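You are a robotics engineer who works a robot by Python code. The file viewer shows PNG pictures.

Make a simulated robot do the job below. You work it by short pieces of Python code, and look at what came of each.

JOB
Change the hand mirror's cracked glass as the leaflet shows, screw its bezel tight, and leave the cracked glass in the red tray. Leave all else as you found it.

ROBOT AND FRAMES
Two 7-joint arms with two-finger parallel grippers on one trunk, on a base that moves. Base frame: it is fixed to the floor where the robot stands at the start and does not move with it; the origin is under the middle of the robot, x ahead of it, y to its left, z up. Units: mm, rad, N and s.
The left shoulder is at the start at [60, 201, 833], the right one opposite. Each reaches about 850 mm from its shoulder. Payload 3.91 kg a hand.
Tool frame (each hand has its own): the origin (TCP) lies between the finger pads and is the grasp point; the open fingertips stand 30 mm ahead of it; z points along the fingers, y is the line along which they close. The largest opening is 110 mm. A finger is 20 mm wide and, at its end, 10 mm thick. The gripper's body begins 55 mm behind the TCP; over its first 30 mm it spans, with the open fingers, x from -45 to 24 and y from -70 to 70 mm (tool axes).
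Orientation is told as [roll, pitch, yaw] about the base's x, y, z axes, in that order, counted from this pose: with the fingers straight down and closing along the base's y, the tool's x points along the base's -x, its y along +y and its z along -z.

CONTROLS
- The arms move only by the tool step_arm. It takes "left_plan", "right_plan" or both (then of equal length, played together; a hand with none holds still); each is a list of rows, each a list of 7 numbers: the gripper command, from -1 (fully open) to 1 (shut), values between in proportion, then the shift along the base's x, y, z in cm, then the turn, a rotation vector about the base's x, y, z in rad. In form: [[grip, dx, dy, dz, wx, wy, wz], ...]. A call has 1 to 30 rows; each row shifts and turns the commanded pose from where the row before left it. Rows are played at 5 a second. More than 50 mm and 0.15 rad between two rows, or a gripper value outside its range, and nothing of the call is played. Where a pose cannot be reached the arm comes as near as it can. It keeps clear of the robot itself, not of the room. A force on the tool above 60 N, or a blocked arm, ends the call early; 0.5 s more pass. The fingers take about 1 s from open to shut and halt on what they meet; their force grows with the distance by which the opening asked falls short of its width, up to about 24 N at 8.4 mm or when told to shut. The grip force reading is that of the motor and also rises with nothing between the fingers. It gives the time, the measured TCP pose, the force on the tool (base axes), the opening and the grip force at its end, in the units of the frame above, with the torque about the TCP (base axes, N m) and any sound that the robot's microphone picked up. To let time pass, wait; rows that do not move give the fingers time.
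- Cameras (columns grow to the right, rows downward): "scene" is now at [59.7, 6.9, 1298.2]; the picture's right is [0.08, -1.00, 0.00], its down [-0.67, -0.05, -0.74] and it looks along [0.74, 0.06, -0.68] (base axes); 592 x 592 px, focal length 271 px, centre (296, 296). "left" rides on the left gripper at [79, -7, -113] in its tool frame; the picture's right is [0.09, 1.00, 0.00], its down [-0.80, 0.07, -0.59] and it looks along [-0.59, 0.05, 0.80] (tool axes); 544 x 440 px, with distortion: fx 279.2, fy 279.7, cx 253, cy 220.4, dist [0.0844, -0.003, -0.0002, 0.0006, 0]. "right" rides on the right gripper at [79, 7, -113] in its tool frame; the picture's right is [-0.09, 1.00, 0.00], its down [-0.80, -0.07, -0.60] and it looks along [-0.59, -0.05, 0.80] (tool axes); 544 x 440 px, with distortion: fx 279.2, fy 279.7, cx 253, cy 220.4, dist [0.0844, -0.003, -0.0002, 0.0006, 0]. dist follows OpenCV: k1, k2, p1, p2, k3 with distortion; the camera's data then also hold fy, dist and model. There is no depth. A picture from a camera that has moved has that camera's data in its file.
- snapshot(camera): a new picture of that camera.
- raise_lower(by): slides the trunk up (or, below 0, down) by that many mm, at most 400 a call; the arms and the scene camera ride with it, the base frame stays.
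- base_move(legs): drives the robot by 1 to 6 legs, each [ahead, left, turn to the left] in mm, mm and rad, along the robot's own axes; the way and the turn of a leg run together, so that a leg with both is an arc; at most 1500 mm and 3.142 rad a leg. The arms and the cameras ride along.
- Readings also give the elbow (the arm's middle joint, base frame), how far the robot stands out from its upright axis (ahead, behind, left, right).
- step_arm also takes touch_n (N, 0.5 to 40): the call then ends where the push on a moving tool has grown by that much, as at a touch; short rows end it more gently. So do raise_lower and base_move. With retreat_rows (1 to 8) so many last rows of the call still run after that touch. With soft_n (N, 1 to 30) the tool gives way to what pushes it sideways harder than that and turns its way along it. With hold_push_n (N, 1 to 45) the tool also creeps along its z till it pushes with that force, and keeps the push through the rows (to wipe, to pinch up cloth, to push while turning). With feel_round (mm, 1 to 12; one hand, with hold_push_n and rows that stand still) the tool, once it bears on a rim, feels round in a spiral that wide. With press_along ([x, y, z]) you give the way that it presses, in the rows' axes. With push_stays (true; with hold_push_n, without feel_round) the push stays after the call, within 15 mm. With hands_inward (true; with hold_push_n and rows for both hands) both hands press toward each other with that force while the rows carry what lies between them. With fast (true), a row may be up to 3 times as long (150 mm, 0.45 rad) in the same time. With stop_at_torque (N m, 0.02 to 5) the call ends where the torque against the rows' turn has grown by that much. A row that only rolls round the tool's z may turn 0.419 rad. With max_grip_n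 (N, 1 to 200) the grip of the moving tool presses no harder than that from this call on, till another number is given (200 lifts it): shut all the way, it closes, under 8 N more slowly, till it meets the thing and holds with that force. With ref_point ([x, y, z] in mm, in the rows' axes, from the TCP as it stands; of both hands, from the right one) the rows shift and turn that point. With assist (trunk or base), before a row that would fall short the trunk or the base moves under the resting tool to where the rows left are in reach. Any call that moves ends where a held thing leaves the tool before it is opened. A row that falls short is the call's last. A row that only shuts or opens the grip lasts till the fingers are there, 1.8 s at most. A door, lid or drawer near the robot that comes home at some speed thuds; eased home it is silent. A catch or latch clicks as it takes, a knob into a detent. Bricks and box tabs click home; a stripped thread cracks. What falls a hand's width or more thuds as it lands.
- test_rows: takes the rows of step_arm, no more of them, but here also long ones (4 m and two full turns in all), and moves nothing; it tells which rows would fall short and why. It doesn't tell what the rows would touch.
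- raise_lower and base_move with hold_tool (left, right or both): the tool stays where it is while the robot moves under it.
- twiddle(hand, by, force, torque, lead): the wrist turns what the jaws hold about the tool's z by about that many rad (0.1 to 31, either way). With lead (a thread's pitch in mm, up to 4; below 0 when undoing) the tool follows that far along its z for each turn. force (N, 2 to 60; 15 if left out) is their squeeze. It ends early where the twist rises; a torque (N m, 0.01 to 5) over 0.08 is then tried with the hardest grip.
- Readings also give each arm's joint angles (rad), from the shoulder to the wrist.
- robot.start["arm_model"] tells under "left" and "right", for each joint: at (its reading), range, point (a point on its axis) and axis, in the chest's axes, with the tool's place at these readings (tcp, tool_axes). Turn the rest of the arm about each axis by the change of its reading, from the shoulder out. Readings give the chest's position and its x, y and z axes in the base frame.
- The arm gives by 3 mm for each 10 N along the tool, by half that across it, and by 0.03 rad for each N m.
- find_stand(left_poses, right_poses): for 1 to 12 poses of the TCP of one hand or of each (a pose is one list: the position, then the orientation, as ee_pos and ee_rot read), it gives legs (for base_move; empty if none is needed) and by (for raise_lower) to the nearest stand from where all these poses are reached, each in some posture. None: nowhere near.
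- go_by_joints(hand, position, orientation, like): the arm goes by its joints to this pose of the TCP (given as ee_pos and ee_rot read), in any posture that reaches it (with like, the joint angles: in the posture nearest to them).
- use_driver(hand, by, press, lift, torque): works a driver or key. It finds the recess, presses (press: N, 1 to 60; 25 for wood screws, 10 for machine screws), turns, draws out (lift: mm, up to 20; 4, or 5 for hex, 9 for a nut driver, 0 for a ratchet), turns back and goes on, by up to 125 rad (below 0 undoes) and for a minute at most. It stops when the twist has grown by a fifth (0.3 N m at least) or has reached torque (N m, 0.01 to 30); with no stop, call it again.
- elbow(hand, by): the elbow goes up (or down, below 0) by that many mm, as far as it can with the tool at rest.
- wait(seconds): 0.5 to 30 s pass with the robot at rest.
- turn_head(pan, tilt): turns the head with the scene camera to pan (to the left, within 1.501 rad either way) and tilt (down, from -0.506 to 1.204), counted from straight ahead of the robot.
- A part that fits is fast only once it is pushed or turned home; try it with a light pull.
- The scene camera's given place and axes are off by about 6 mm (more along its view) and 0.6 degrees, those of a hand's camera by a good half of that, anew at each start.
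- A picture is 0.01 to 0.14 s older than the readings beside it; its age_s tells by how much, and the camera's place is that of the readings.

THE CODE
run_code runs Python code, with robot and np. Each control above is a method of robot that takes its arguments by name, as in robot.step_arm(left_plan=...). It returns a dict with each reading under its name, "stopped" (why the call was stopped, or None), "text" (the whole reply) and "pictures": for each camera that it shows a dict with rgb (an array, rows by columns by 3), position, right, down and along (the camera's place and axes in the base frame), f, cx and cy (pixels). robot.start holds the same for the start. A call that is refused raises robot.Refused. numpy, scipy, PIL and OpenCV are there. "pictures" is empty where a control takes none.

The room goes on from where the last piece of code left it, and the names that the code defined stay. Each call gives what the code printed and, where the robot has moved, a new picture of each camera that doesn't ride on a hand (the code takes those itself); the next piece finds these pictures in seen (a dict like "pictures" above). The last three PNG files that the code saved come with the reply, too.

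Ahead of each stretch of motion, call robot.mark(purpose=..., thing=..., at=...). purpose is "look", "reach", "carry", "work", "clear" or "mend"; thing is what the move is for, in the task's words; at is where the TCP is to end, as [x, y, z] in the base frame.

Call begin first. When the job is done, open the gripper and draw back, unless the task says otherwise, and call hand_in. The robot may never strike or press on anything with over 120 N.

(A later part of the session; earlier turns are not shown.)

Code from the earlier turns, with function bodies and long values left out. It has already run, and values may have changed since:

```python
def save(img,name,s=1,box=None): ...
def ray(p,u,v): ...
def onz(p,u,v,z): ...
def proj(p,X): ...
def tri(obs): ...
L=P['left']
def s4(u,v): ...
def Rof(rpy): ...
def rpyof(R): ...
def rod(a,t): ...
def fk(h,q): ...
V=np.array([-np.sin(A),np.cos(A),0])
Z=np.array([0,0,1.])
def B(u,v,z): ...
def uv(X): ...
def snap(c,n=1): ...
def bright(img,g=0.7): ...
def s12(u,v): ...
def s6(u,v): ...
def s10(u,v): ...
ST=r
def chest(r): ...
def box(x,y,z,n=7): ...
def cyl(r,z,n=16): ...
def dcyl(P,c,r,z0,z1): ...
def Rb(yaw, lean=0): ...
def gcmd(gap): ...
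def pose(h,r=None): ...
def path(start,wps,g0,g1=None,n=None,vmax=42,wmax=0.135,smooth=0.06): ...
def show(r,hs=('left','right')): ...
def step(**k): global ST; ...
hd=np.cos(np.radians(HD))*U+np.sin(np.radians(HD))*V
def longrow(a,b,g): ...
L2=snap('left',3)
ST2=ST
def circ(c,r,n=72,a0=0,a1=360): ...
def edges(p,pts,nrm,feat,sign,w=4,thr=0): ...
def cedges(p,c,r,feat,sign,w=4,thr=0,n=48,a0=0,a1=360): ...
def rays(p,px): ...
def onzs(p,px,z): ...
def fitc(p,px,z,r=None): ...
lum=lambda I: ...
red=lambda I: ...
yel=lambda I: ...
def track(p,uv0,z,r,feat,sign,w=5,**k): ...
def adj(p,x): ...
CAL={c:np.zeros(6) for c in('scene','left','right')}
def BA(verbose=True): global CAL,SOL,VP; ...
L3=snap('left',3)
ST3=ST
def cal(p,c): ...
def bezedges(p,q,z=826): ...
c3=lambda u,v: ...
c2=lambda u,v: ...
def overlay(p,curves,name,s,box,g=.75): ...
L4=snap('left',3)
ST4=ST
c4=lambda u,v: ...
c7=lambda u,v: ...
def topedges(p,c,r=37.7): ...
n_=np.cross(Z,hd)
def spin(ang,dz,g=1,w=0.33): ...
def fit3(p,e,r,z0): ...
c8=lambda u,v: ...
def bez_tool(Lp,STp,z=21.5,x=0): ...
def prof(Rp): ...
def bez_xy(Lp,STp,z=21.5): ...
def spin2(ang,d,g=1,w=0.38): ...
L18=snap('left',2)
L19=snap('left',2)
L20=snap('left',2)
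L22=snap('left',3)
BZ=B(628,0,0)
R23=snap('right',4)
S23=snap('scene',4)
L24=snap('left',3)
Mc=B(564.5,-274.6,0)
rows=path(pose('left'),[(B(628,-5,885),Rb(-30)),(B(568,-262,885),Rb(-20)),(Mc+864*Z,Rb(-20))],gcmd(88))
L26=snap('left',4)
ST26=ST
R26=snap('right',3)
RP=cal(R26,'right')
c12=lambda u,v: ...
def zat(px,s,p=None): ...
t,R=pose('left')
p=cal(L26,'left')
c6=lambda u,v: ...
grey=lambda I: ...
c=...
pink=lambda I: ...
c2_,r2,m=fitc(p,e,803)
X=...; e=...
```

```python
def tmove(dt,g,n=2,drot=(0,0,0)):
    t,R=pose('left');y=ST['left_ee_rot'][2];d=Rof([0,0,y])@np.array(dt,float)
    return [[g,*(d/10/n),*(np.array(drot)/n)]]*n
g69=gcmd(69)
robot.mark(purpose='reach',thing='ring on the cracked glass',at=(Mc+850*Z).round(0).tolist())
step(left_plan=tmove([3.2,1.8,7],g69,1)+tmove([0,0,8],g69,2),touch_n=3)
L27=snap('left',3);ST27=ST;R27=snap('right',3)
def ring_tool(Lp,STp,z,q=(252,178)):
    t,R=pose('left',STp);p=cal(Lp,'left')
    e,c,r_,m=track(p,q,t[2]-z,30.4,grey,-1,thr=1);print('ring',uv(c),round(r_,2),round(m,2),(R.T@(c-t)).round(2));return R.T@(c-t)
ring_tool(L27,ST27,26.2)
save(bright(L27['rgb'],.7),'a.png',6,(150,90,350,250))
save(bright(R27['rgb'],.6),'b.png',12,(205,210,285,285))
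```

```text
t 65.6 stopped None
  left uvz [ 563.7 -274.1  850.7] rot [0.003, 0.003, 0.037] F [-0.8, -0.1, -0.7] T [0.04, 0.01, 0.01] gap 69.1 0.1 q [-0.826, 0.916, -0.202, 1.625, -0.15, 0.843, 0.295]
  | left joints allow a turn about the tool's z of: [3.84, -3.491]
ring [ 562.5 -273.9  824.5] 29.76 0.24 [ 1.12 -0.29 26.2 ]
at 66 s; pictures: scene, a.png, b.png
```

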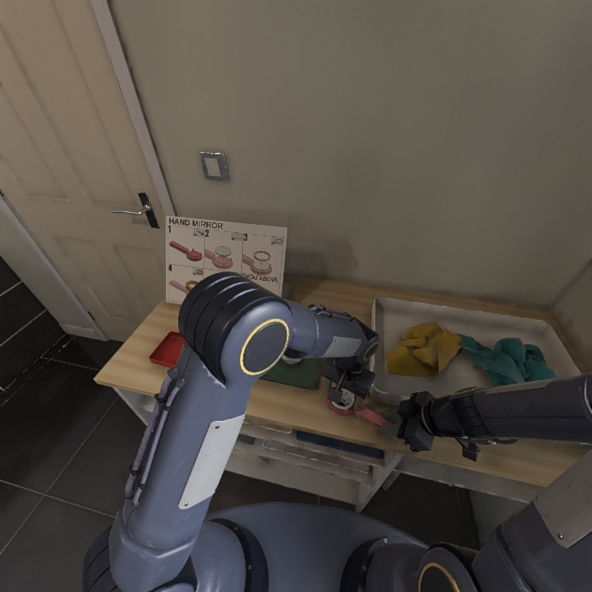

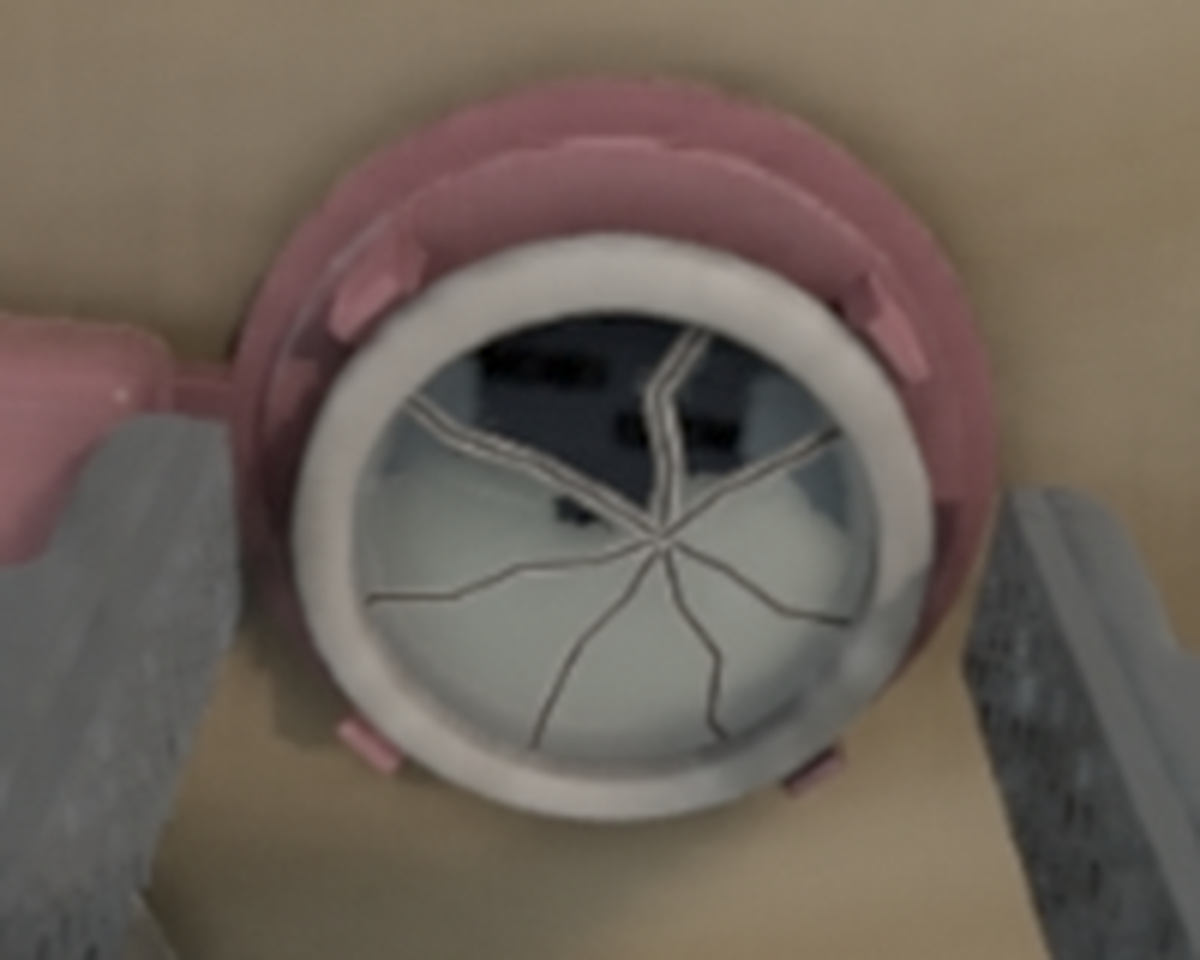

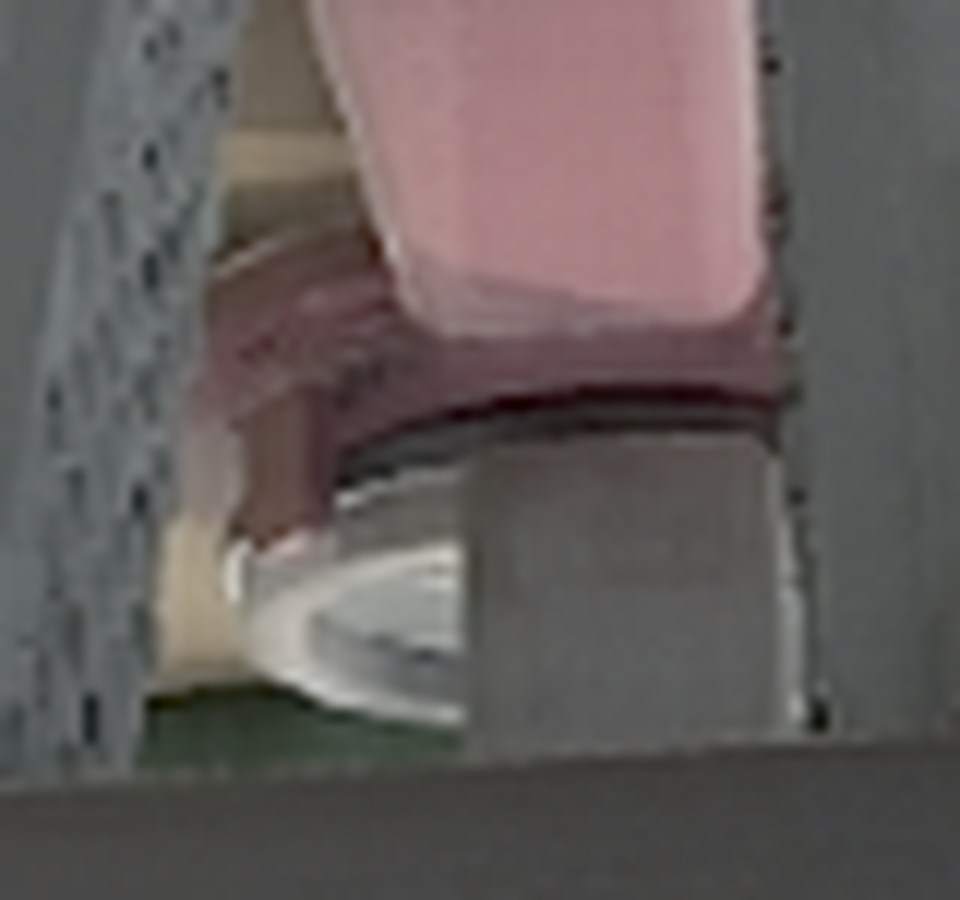

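```python
print(zat(c12(640,433),41.4))
step(left_plan=tmove([0,-1.0,0.7],g69,1)+[[1,0,0,0,0,0,0]],max_grip_n=8)
L28=snap('left',3);ST28=ST;R28=snap('right',3)
ring_tool(L28,ST28,26.4)
save(bright(L28['rgb'],.7),'a.png',6,(150,90,350,250))
save(bright(R28['rgb'],.6),'b.png',12,(205,210,285,285))
```

```text
(np.float64(818.98), np.float64(-3.62))
t 67.0 stopped None
  left uvz [ 563.6 -274.6  850.8] rot [0.0, 0.003, 0.039] F [0.3, 1.5, 2.7] T [-0.01, -0.02, -0.02] gap 59.8 7.1 q [-0.824, 0.918, -0.199, 1.625, -0.148, 0.84, 0.295]
  | left joints allow a turn about the tool's z of: [3.84, -3.491]
ring [ 560.7 -272.6  824.4] 29.81 0.26 [ 3.31  0.84 26.41]
at 67 s; pictures: scene, a.png, b.png
```

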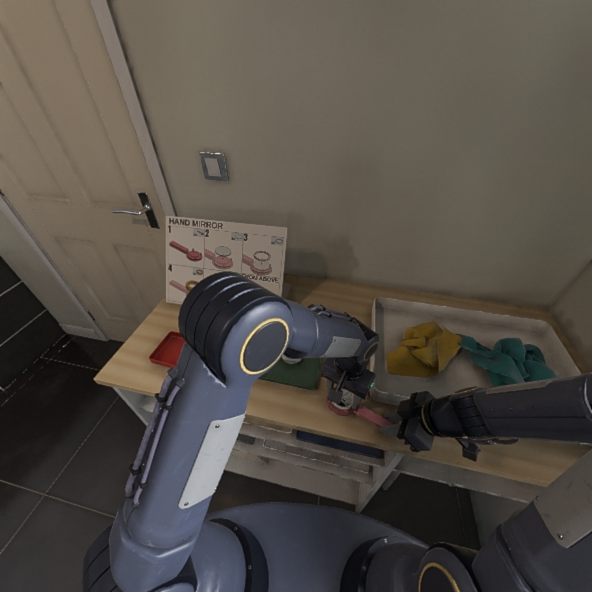

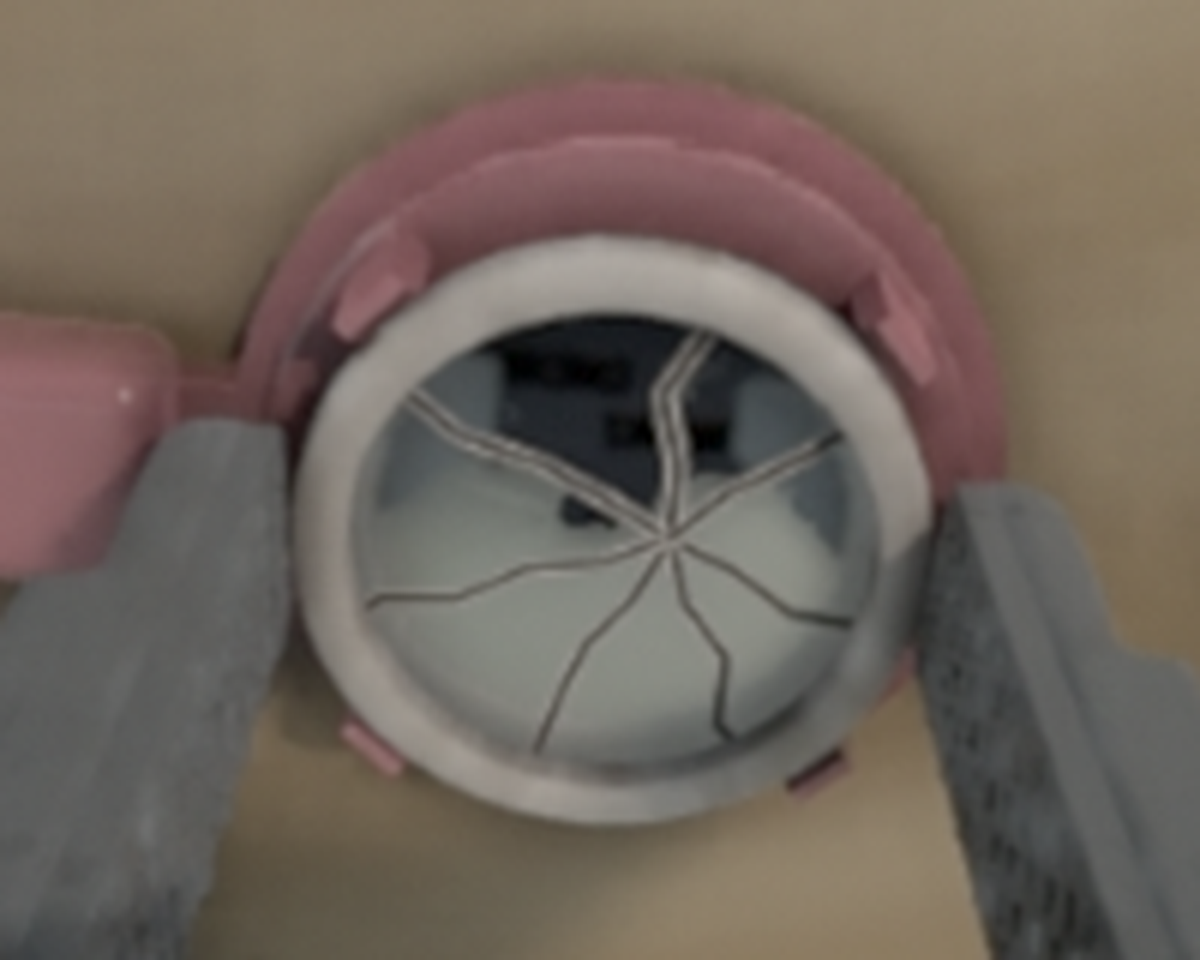

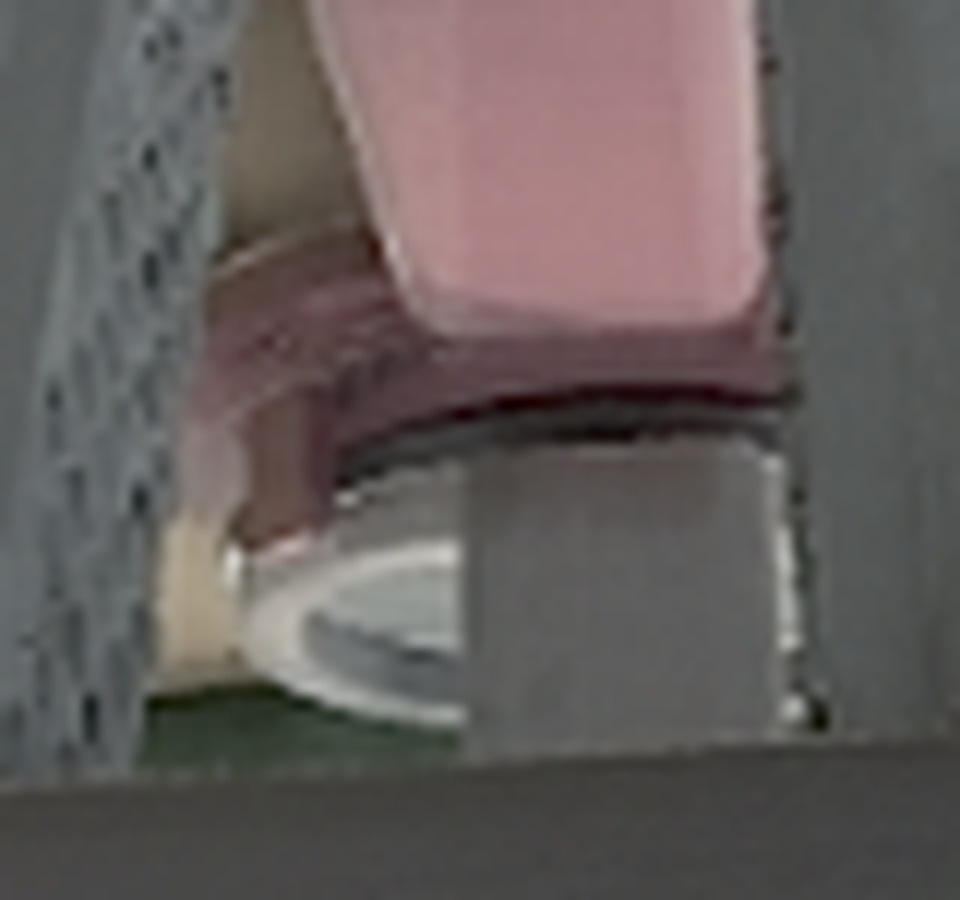

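```python
RG=B(712,-32,0)
robot.mark(purpose='carry',thing='ring',at=(RG+837*Z).round(0).tolist())
step(left_plan=[[1,0,0,.3,0,0,0],[1,0,0,.6,0,0,0],[1,0,0,.9,0,0,0]])
L29=snap('left',3);ST29=ST;R29=snap('right',3)
save(bright(L29['rgb'],.7),'a.png',6,(150,80,350,250))
save(bright(R29['rgb'],.6),'b.png',12,(205,210,285,285))
NOM={}
for h in('left','right'):
    for i in range(2):
        r=robot.snapshot(camera=h);t,R=pose(h,r);p=r['pictures'][h]
        q={k:v for k,v in p.items() if k!='rgb'};q['position']=R.T@(p['position']-t)
        for k in('right','down','along'):q[k]=R.T@p[k]
        print(h,uv(t),q['position'].round(2),q['right'].round(4),q['along'].round(4))
    NOM[h]=q
```

```text
t 68.0 stopped None
  left uvz [ 562.3 -274.7  869.2] rot [0.001, 0.008, 0.037] F [0.0, -0.2, -0.2] T [-0.01, 0.01, -0.01] gap 59.8 7.1 q [-0.834, 0.885, -0.199, 1.613, -0.148, 0.89, 0.295]
  | left joints allow a turn about the tool's z of: [3.84, -3.491]
Traceback (most recent call last):
  File "code38", line 11, in <module>
    r=robot.snapshot(camera=h);t,R=pose(h,r);p=r['pictures'][h]
                                   ~~~~^^^^^
  File "code9", line 6, in pose
    r=r or ST;return np.array(r[h+'_ee_pos'],float),Rof(r[h+'_ee_rot'])
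                              ~^^^^^^^^^^^^^
KeyError: 'left_ee_pos'
at 68 s; pictures: scene, a.png, b.png
```

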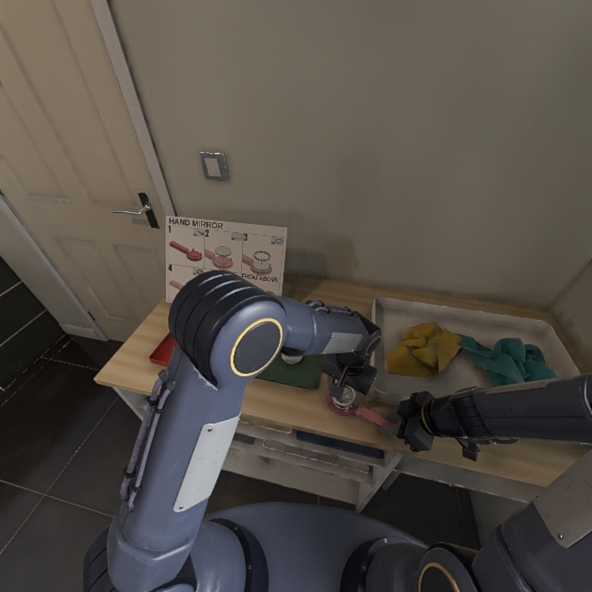

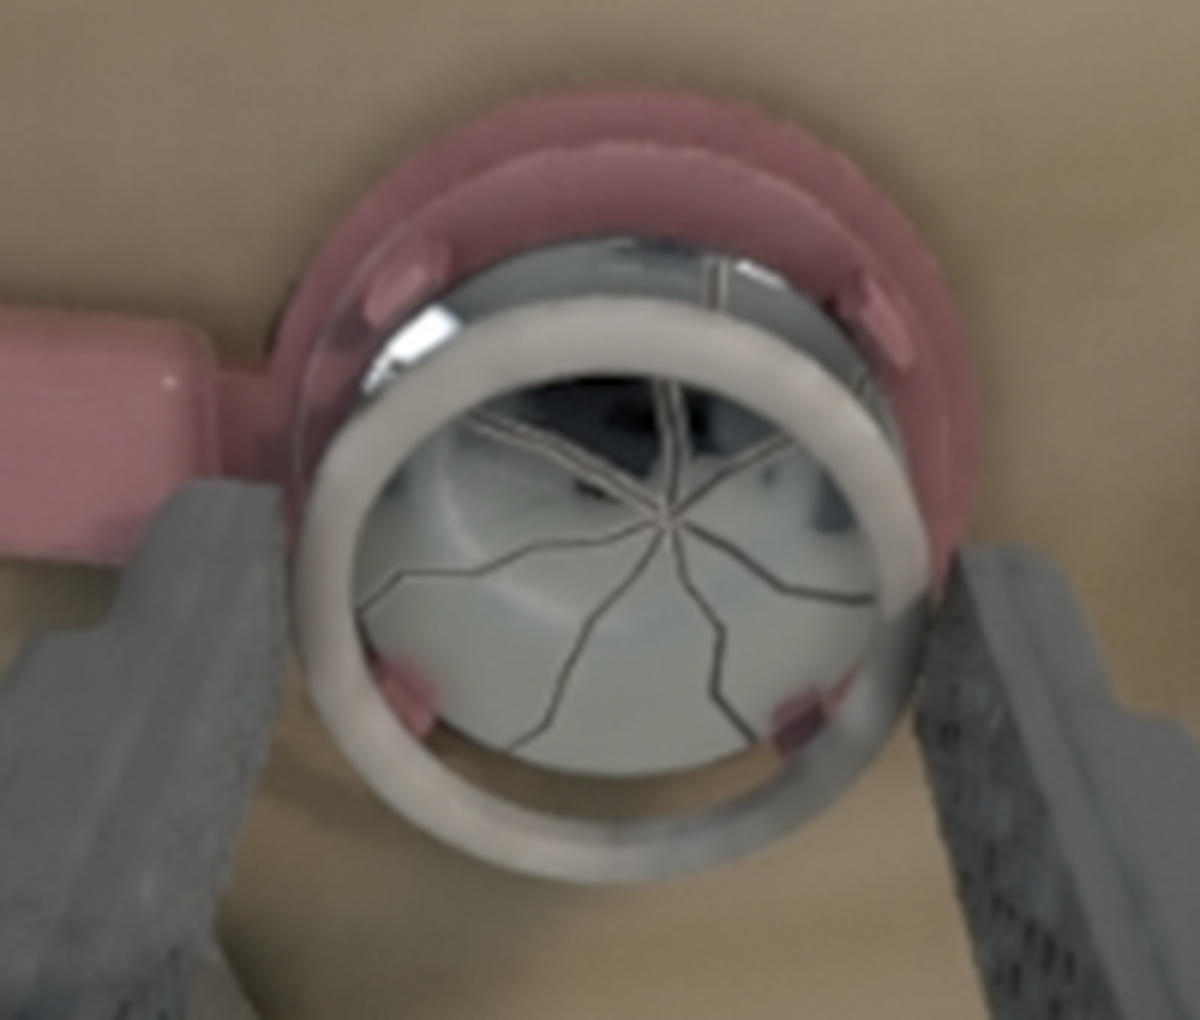

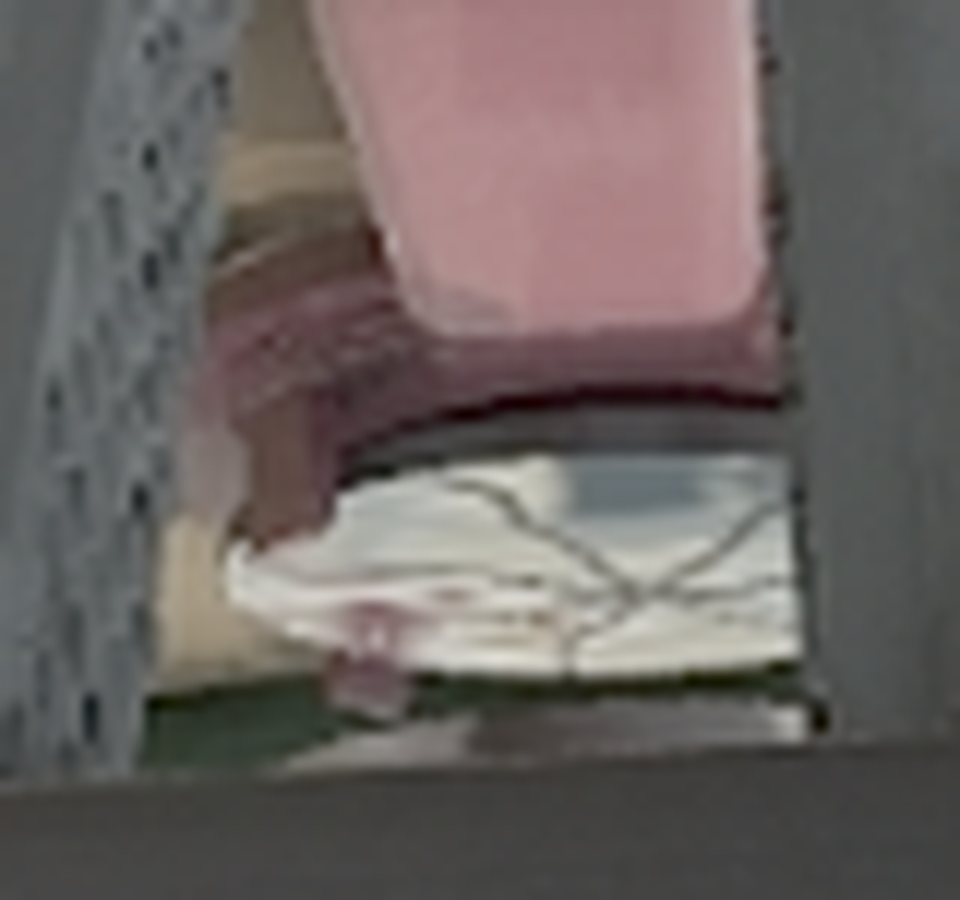

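```python
step(left_plan=path(pose('left'),[(B(575,-255,880),Rb(-20)),(B(704,-46,876),Rb(-20)),(RG+845*Z,Rb(-20))],1))
L30=snap('left',3);ST30=ST
step(left_plan=[[1,0,0,-.18,0,0,0]]*8,touch_n=2)
L31=snap('left',3);ST31=ST
save(bright(L31['rgb'],.7),'a.png',2)
# nominal camera in tool frame, averaged over all stops
def tocam(p,t,R):
    q={k:v for k,v in p.items()};q['position']=R.T@(p['position']-t)
    for k in('right','down','along'):q[k]=R.T@p[k]
    return q
for a,b in [(L,robot.start),(L2,ST2),(L3,ST3),(L4,ST4),(L26,ST26),(L27,ST27),(L28,ST28),(L29,ST29)]:
    q=tocam(a,*pose('left',b));print(q['position'].round(2),q['right'].round(4),q['along'].round(4))
```

```text
t 70.2 stopped None
  left uvz [713.7 -30.2 846.4] rot [-0.002, -0.003, 0.045] F [0.2, -0.2, -0.3] T [-0.02, 0.01, 0.0] gap 59.8 6.5 q [-0.26, 0.953, -0.222, 1.225, -0.19, 1.025, -0.264]
  | left joints allow a turn about the tool's z of: [3.142, -3.84]
t 72.0 stopped stopped in row 6 (left hand): the force on the tool changed by as much as was asked; the commanded pose now lies on the row's line, as far along as the tool got
  left uvz [713.  -31.5 837.2] rot [-0.001, -0.006, 0.047] F [-0.1, 0.8, -0.1] T [0.01, -0.01, 0.0] gap 59.8 6.9 q [-0.274, 0.969, -0.251, 1.23, -0.162, 1.002, -0.278]
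  | left joints allow a turn about the tool's z of: [3.142, -3.84]
  | stopped in row 6 (left hand): the force on the tool changed by as much as was asked; the commanded pose now lies on the row's line, as far along as the tool got
[  78.43   -8.03 -111.04] [ 0.0862  0.9963 -0.0015] [-0.5928  0.0525  0.8036]
[  78.64   -7.14 -112.88] [ 0.0879  0.9961 -0.0015] [-0.5918  0.0535  0.8043]
[  77.73   -8.48 -111.57] [8.590e-02 9.963e-01 7.000e-04] [-0.5928  0.0505  0.8037]
[  77.     -7.71 -112.25] [ 0.0884  0.9961 -0.0015] [-0.5914  0.0536  0.8045]
[  78.17   -6.79 -113.41] [ 8.870e-02  9.961e-01 -7.000e-04] [-0.5925  0.0533  0.8038]
[  77.9    -8.1  -111.69] [ 8.90e-02  9.96e-01 -6.00e-04] [-0.5915  0.0533  0.8046]
[  79.65   -6.71 -110.56] [ 8.660e-02  9.962e-01 -6.000e-04] [-0.5908  0.0519  0.8052]
[  78.2    -6.73 -111.48] [9.040e-02 9.959e-01 8.000e-04] [-0.5933  0.0533  0.8031]
at 72 s; pictures: scene, a.png
```

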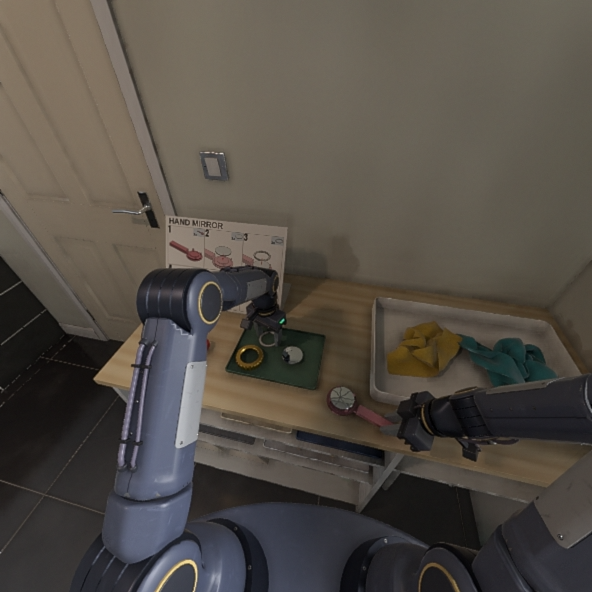

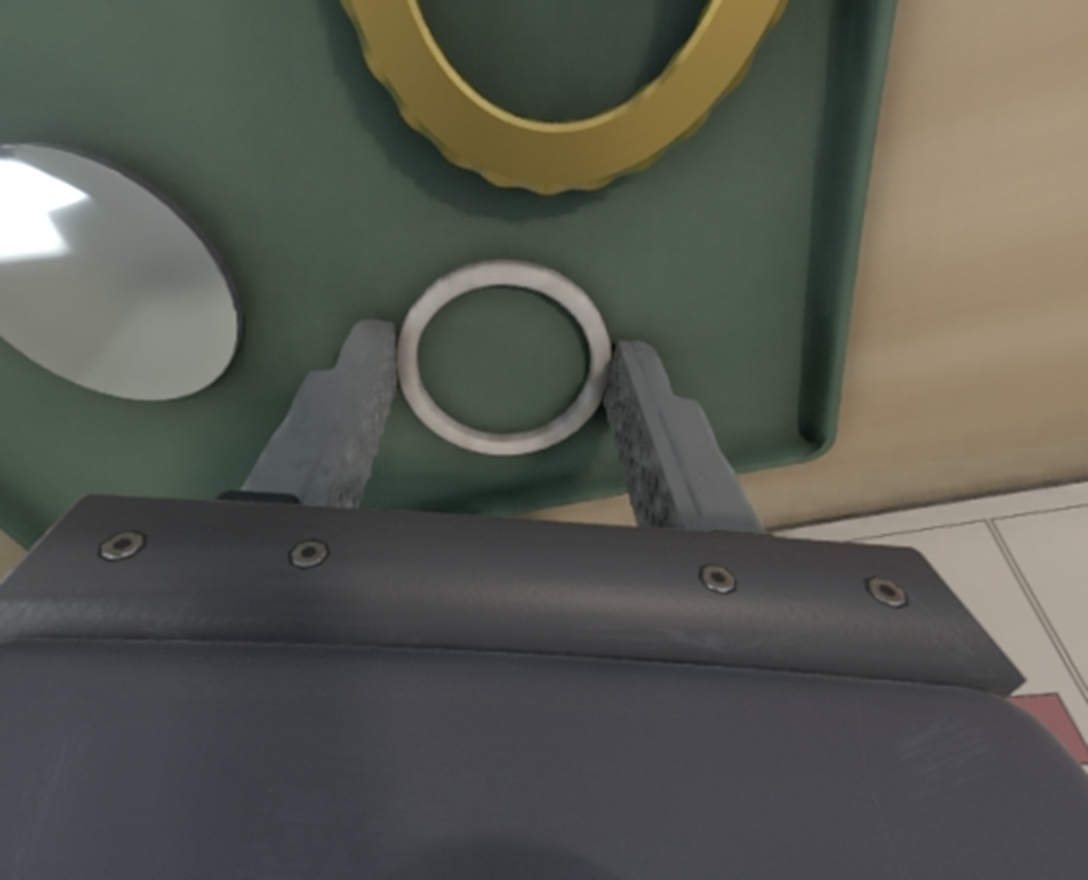

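```python
rt=np.array([0.0872,0.9962,0]);al=np.array([-0.5919,0.0518,0.8043]);al-=rt*(al@rt);al/=np.linalg.norm(al)
def TC(Lp):
    q=dict(Lp);q.update(position=np.array([78.6,-7,-112.6]),right=rt,along=al,down=np.cross(al,rt));return adj(q,CAL['left'])
def ctool(Lp,z,r=30.2,feat=grey,q=(252,178),sign=-1,**k):
    e,c,r_,m=track(TC(Lp),q,z,r,feat,sign,thr=1,**k);return c.round(2),round(r_,2),round(m,2)
for x in (L27,L28,L29): print(ctool(x,26.4))
RGpose=pose('left');g66=gcmd(66.5)
robot.mark(purpose='clear',thing='ring',at=(RG+870*Z).round(0).tolist())
step(left_plan=[[g69,0,0,0,0,0,0]])
L32=snap('left',3);ST32=ST
robot.mark(purpose='reach',thing='cracked glass',at=(Mc+845*Z).round(0).tolist())
Mg=B(563.2,-274.6,0)
rows=path(pose('left'),[(B(706,-42,872),Rb(-20)),(B(572,-260,876),Rb(-20)),(Mg+856*Z,Rb(-20))],g69)
for r_ in rows[3:]: r_[0]=gcmd(66)
step(left_plan=rows)
L33=snap('left',4);ST33=ST;R33=snap('right',3)
save(bright(L33['rgb'],.7),'a.png',6,(150,90,350,250))
save(bright(R33['rgb'],.6),'b.png',12,(205,210,285,285))
```

```text
(array([ 1.06,  0.6 , 26.4 ]), np.float64(30.04), np.float64(0.23))
(array([ 0.79,  0.59, 26.4 ]), np.float64(30.3), np.float64(0.29))
(array([ 2.15,  0.51, 26.4 ]), np.float64(31.42), np.float64(0.4))
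t 72.5 stopped None
  left uvz [711.5 -30.4 836.5] rot [-0.001, -0.004, 0.046] F [-0.2, 0.5, -0.1] T [-0.04, -0.02, 0.02] gap 68.4 0.0 q [-0.272, 0.97, -0.251, 1.225, -0.162, 1.005, -0.279]
  | left joints allow a turn about the tool's z of: [3.142, -3.84]
t 75.1 stopped None
  left uvz [ 564.5 -274.1  854.8] rot [-0.001, -0.005, 0.046] F [0.3, -1.0, -0.4] T [0.0, 0.02, 0.0] gap 65.7 0.0 q [-0.836, 0.909, -0.211, 1.621, -0.138, 0.845, 0.297]
  | left joints allow a turn about the tool's z of: [3.84, -3.491]
at 75 s; pictures: scene, a.png, b.png
```

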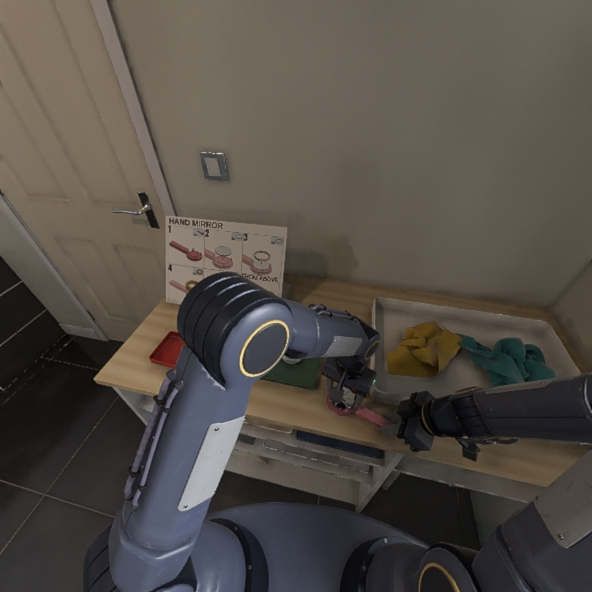

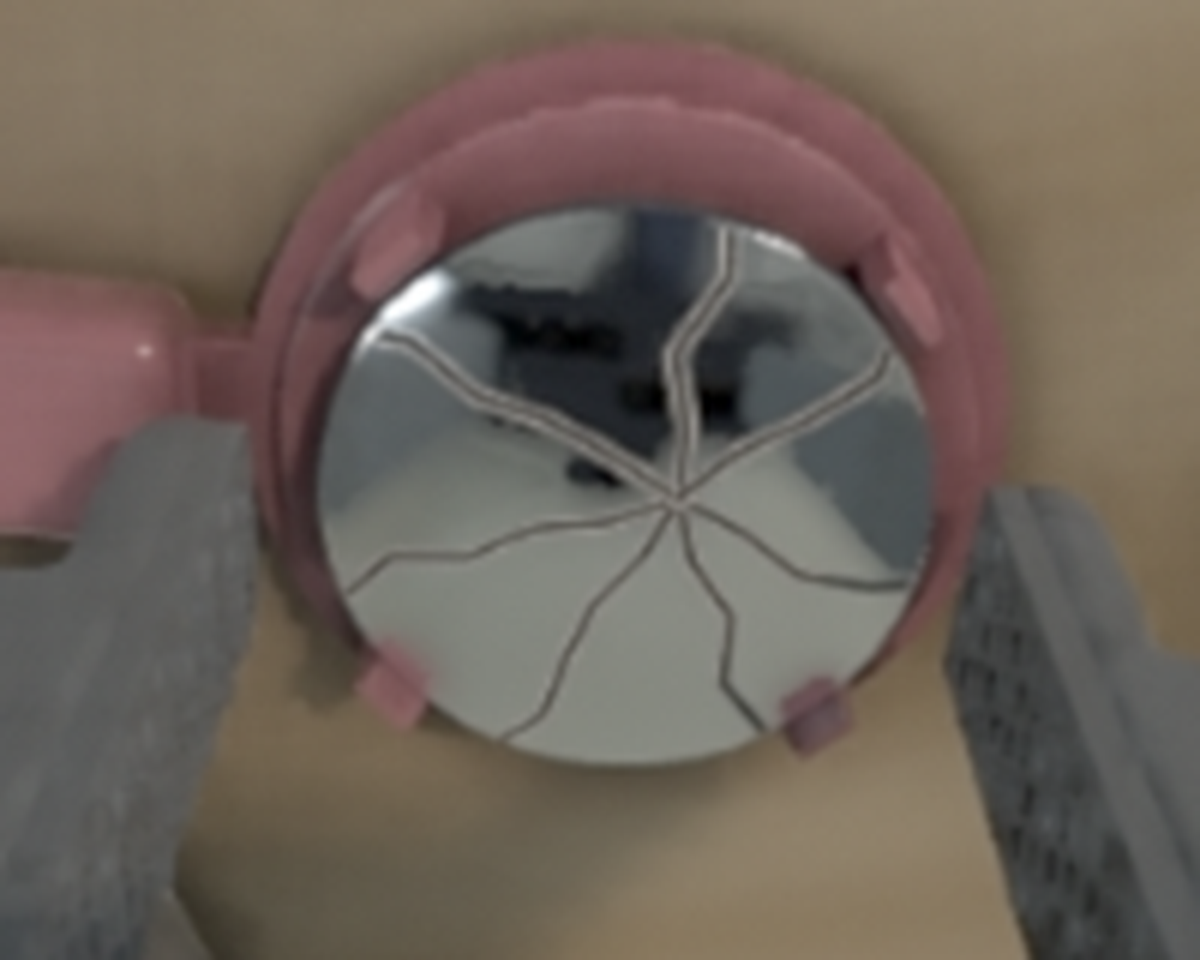

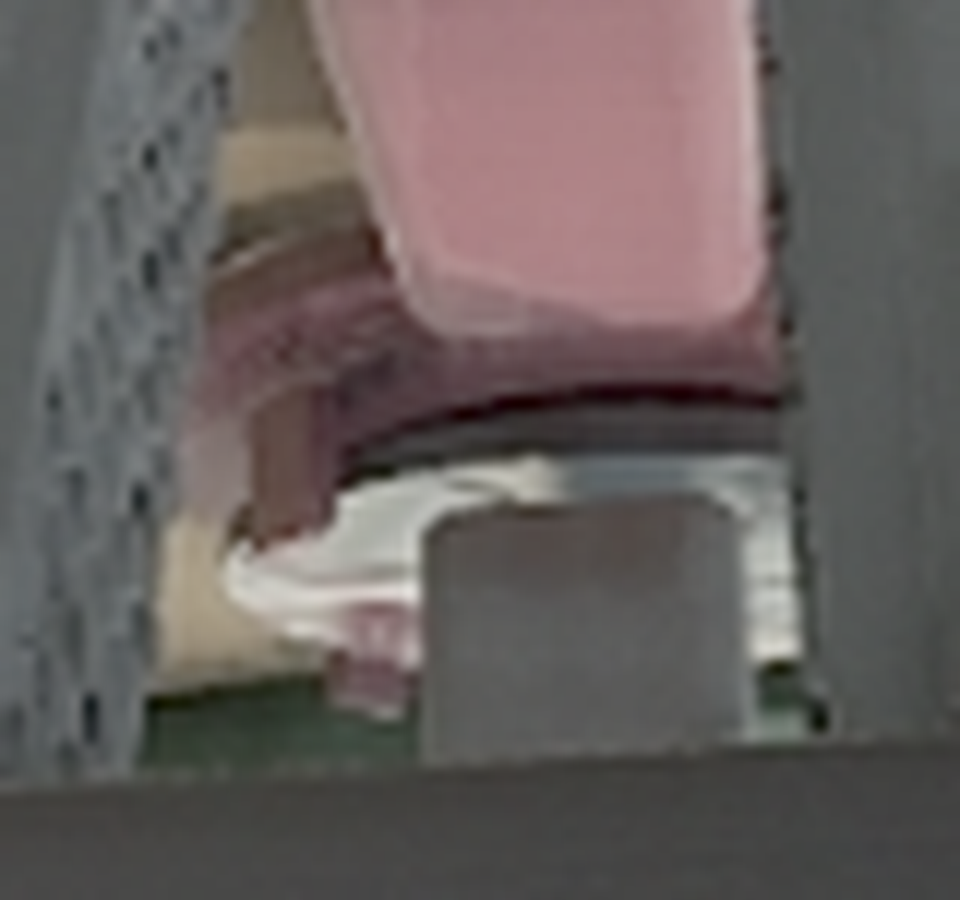

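```python
def posts(Lp,px,z):
    X=onzs(TC(Lp),px,z);c=X.mean(0);return c.round(2),np.linalg.norm(X-c,axis=1).mean().round(2)
def flange(Lp,z,c0=(0,0.6),r=None):
    p=TC(Lp);c=np.array([*c0,z]);rr=39.5
    for w in(6,3,2):
        e=cedges(p,c,rr,pink,-1,w,1,40,-22.5-68,-22.5+72);c,rr,m=fitc(p,e,z,r)
    return c.round(2),round(rr,2),round(m,2),len(e)
print('L28',posts(L28,[c6(*q) for q in[(367,312),(910,352),(373,750),(821,779)]],28.3),flange(L28,47))
print('finger',zat(c12(600,497),41.5))
for dz in(4,5,6): print('L33',dz,posts(L33,[c6(*q) for q in[(385,272),(917,310),(385,706),(829,735)]],28.3+dz),flange(L33,47+dz),ctool(L33,31.3+dz,feat=pink,sign=1,q=c6(625,485)))
print('handle root',onzs(TC(L33),[c6(194,380)],42))
```

```text
L28 (array([-0.39,  1.18, 28.3 ]), np.float64(32.86)) (array([-1.25,  1.21, 47.  ]), np.float64(39.71), np.float64(0.15), 40)
finger (np.float64(823.3), np.float64(-0.79))
L33 4 (array([ 2.11,  2.03, 32.3 ]), np.float64(32.57)) (array([ 1.03,  1.92, 51.  ]), np.float64(39.6), np.float64(0.15), 40) (array([ 1.44,  1.78, 35.3 ]), np.float64(30.2), np.float64(0.12))
L33 5 (array([ 1.58,  2.08, 33.3 ]), np.float64(32.79)) (array([ 0.58,  1.96, 52.  ]), np.float64(39.83), np.float64(0.14), 40) (array([ 0.92,  1.83, 36.3 ]), np.float64(30.41), np.float64(0.12))
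L33 6 (array([ 1.06,  2.13, 34.3 ]), np.float64(33.02)) (array([ 0.1 ,  2.01, 53.  ]), np.float64(40.07), np.float64(0.15), 40) (array([ 0.4 ,  1.87, 37.3 ]), np.float64(30.6), np.float64(0.1))
handle root [[  8.79845702 -40.56468928  42.        ]]
at 75 s; pictures: none, as the robot has not moved
```

```python
g66=gcmd(66)
step(left_plan=tmove([1.0,1.3,4],g66,1)+tmove([0,0,6.2],g66,2),touch_n=2.5)
R34=snap('right',2)
if not ST['stopped']: step(left_plan=[[1,0,0,0,0,0,0]],max_grip_n=8)
L34=snap('left',4);ST34=ST;R35=snap('right',3)
print(flange(L34,42),ctool(L34,26.3,feat=pink,sign=1))
save(bright(L34['rgb'],.7),'a.png',6,(150,90,350,250))
save(np.hstack([bright(x['rgb'],.6)[215:285,210:280] for x in(R34,R35)]),'b.png',10)
```

```text
t 76.1 stopped None
  left uvz [ 563.  -274.3  844.8] rot [-0.001, -0.005, 0.046] F [0.0, 0.5, -0.5] T [0.03, -0.03, 0.04] gap 65.7 0.0 q [-0.829, 0.923, -0.211, 1.634, -0.14, 0.817, 0.297]
  | left joints allow a turn about the tool's z of: [3.84, -3.491]
t 77.1 stopped None
  left uvz [ 563.  -274.5  844.6] rot [0.003, 0.0, 0.047] F [-1.6, 0.6, 0.1] T [0.0, -0.01, -0.01] gap 59.3 7.0 q [-0.829, 0.927, -0.211, 1.628, -0.14, 0.826, 0.297]
  | left joints allow a turn about the tool's z of: [3.84, -3.491]
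(array([-0.68,  0.95, 42.  ]), np.float64(39.61), np.float64(0.19), 40) (array([-0.14,  0.46, 26.3 ]), np.float64(30.48), np.float64(0.18))
at 77 s; pictures: scene, a.png, b.png
```

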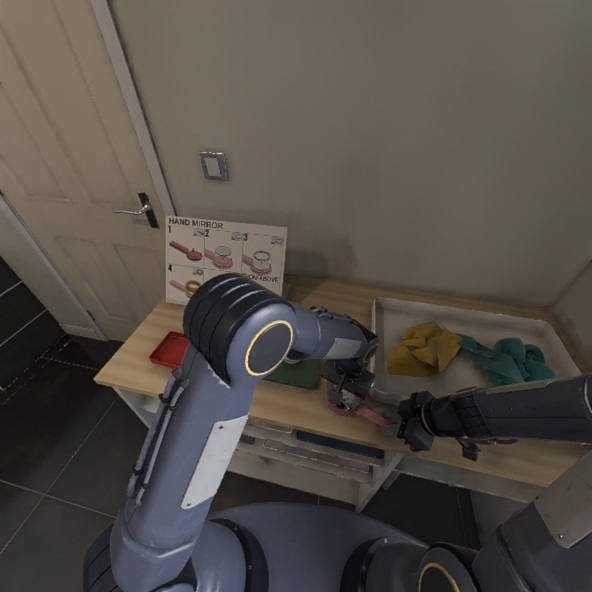

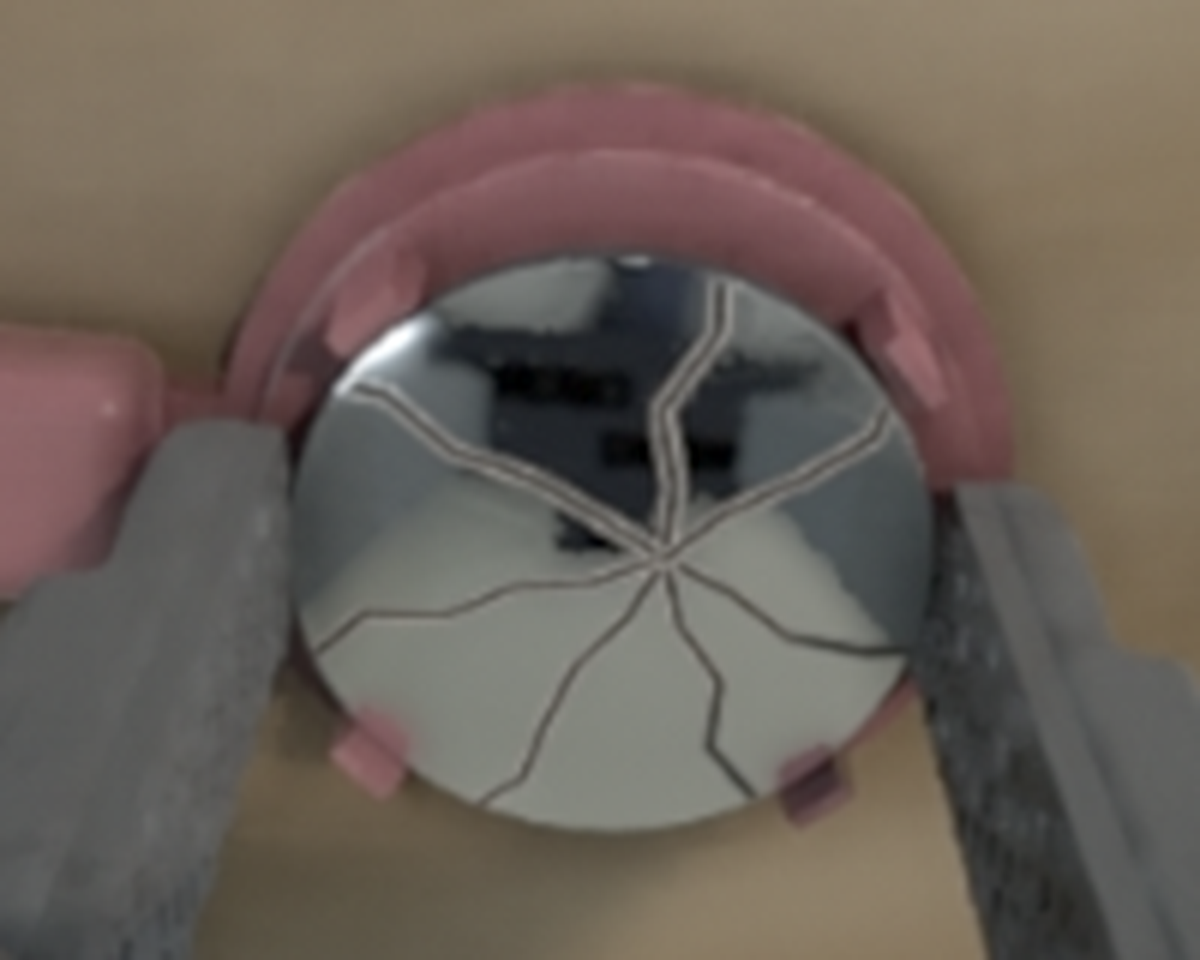

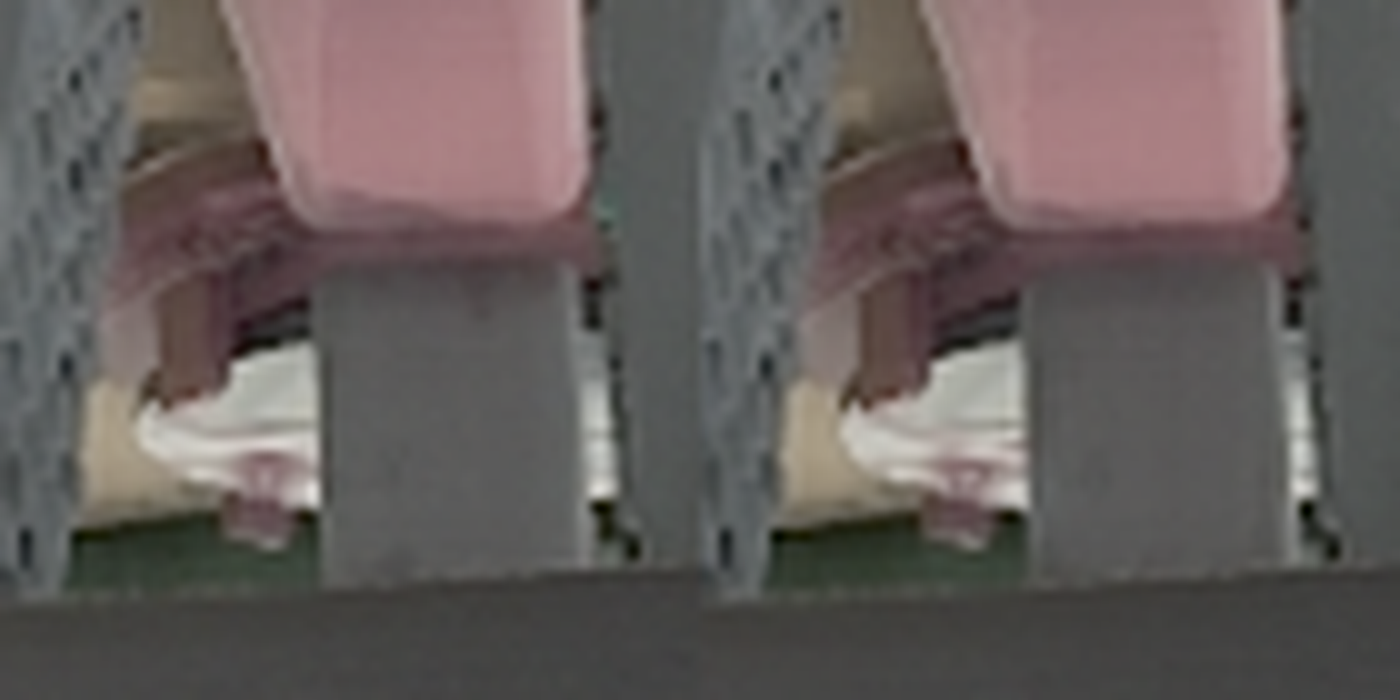

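```python
cs=onzs(VP['L1'],np.array([(572,58),(768,126),(690,283),(522,235)])/2,826);print([uv(x) for x in cs]);TR=cs.mean(0)*[1,1,0];print(uv(TR))
robot.mark(purpose='carry',thing='cracked glass',at=(TR+836*Z).round(0).tolist())
t,R=pose('left')
rows=[[1,0,0,.3,0,0,0],[1,0,0,.7,0,0,0]]+path((t+10*Z,R),[(B(564,-268,890),Rb(-20)),(TR-18*V+892*Z,Rb(0)),(TR+848*Z,Rb(0))],1,smooth=.04)
step(left_plan=rows)
L36=snap('left',3);ST36=ST;R36=snap('right',3);S36=snap('scene',4)
save(bright(L36['rgb'],.7),'a.png',2)
save(bright(R36['rgb'],.6),'b.png',12,(205,210,285,285))
save(bright(S36['rgb'],.6),'c.png',12,(315,375,405,445))
```

```text
[array([549.3, 140.1, 826. ]), array([556.1, 277.2, 826. ]), array([663.8, 273.8, 826. ]), array([658. , 136.1, 826. ])]
[606.8 206.8   0. ]
t 81.5 stopped None
  left uvz [606.4 207.1 847.3] rot [0.002, 0.0, 0.388] F [-0.1, -0.2, 0.3] T [0.02, -0.02, -0.01] gap 59.3 6.6 q [0.087, 0.707, -0.394, 1.405, -0.091, 0.935, -0.48]
  | left joints allow a turn about the tool's z of: [2.967, -4.189]
at 82 s; pictures: scene, a.png, b.png, c.png
```

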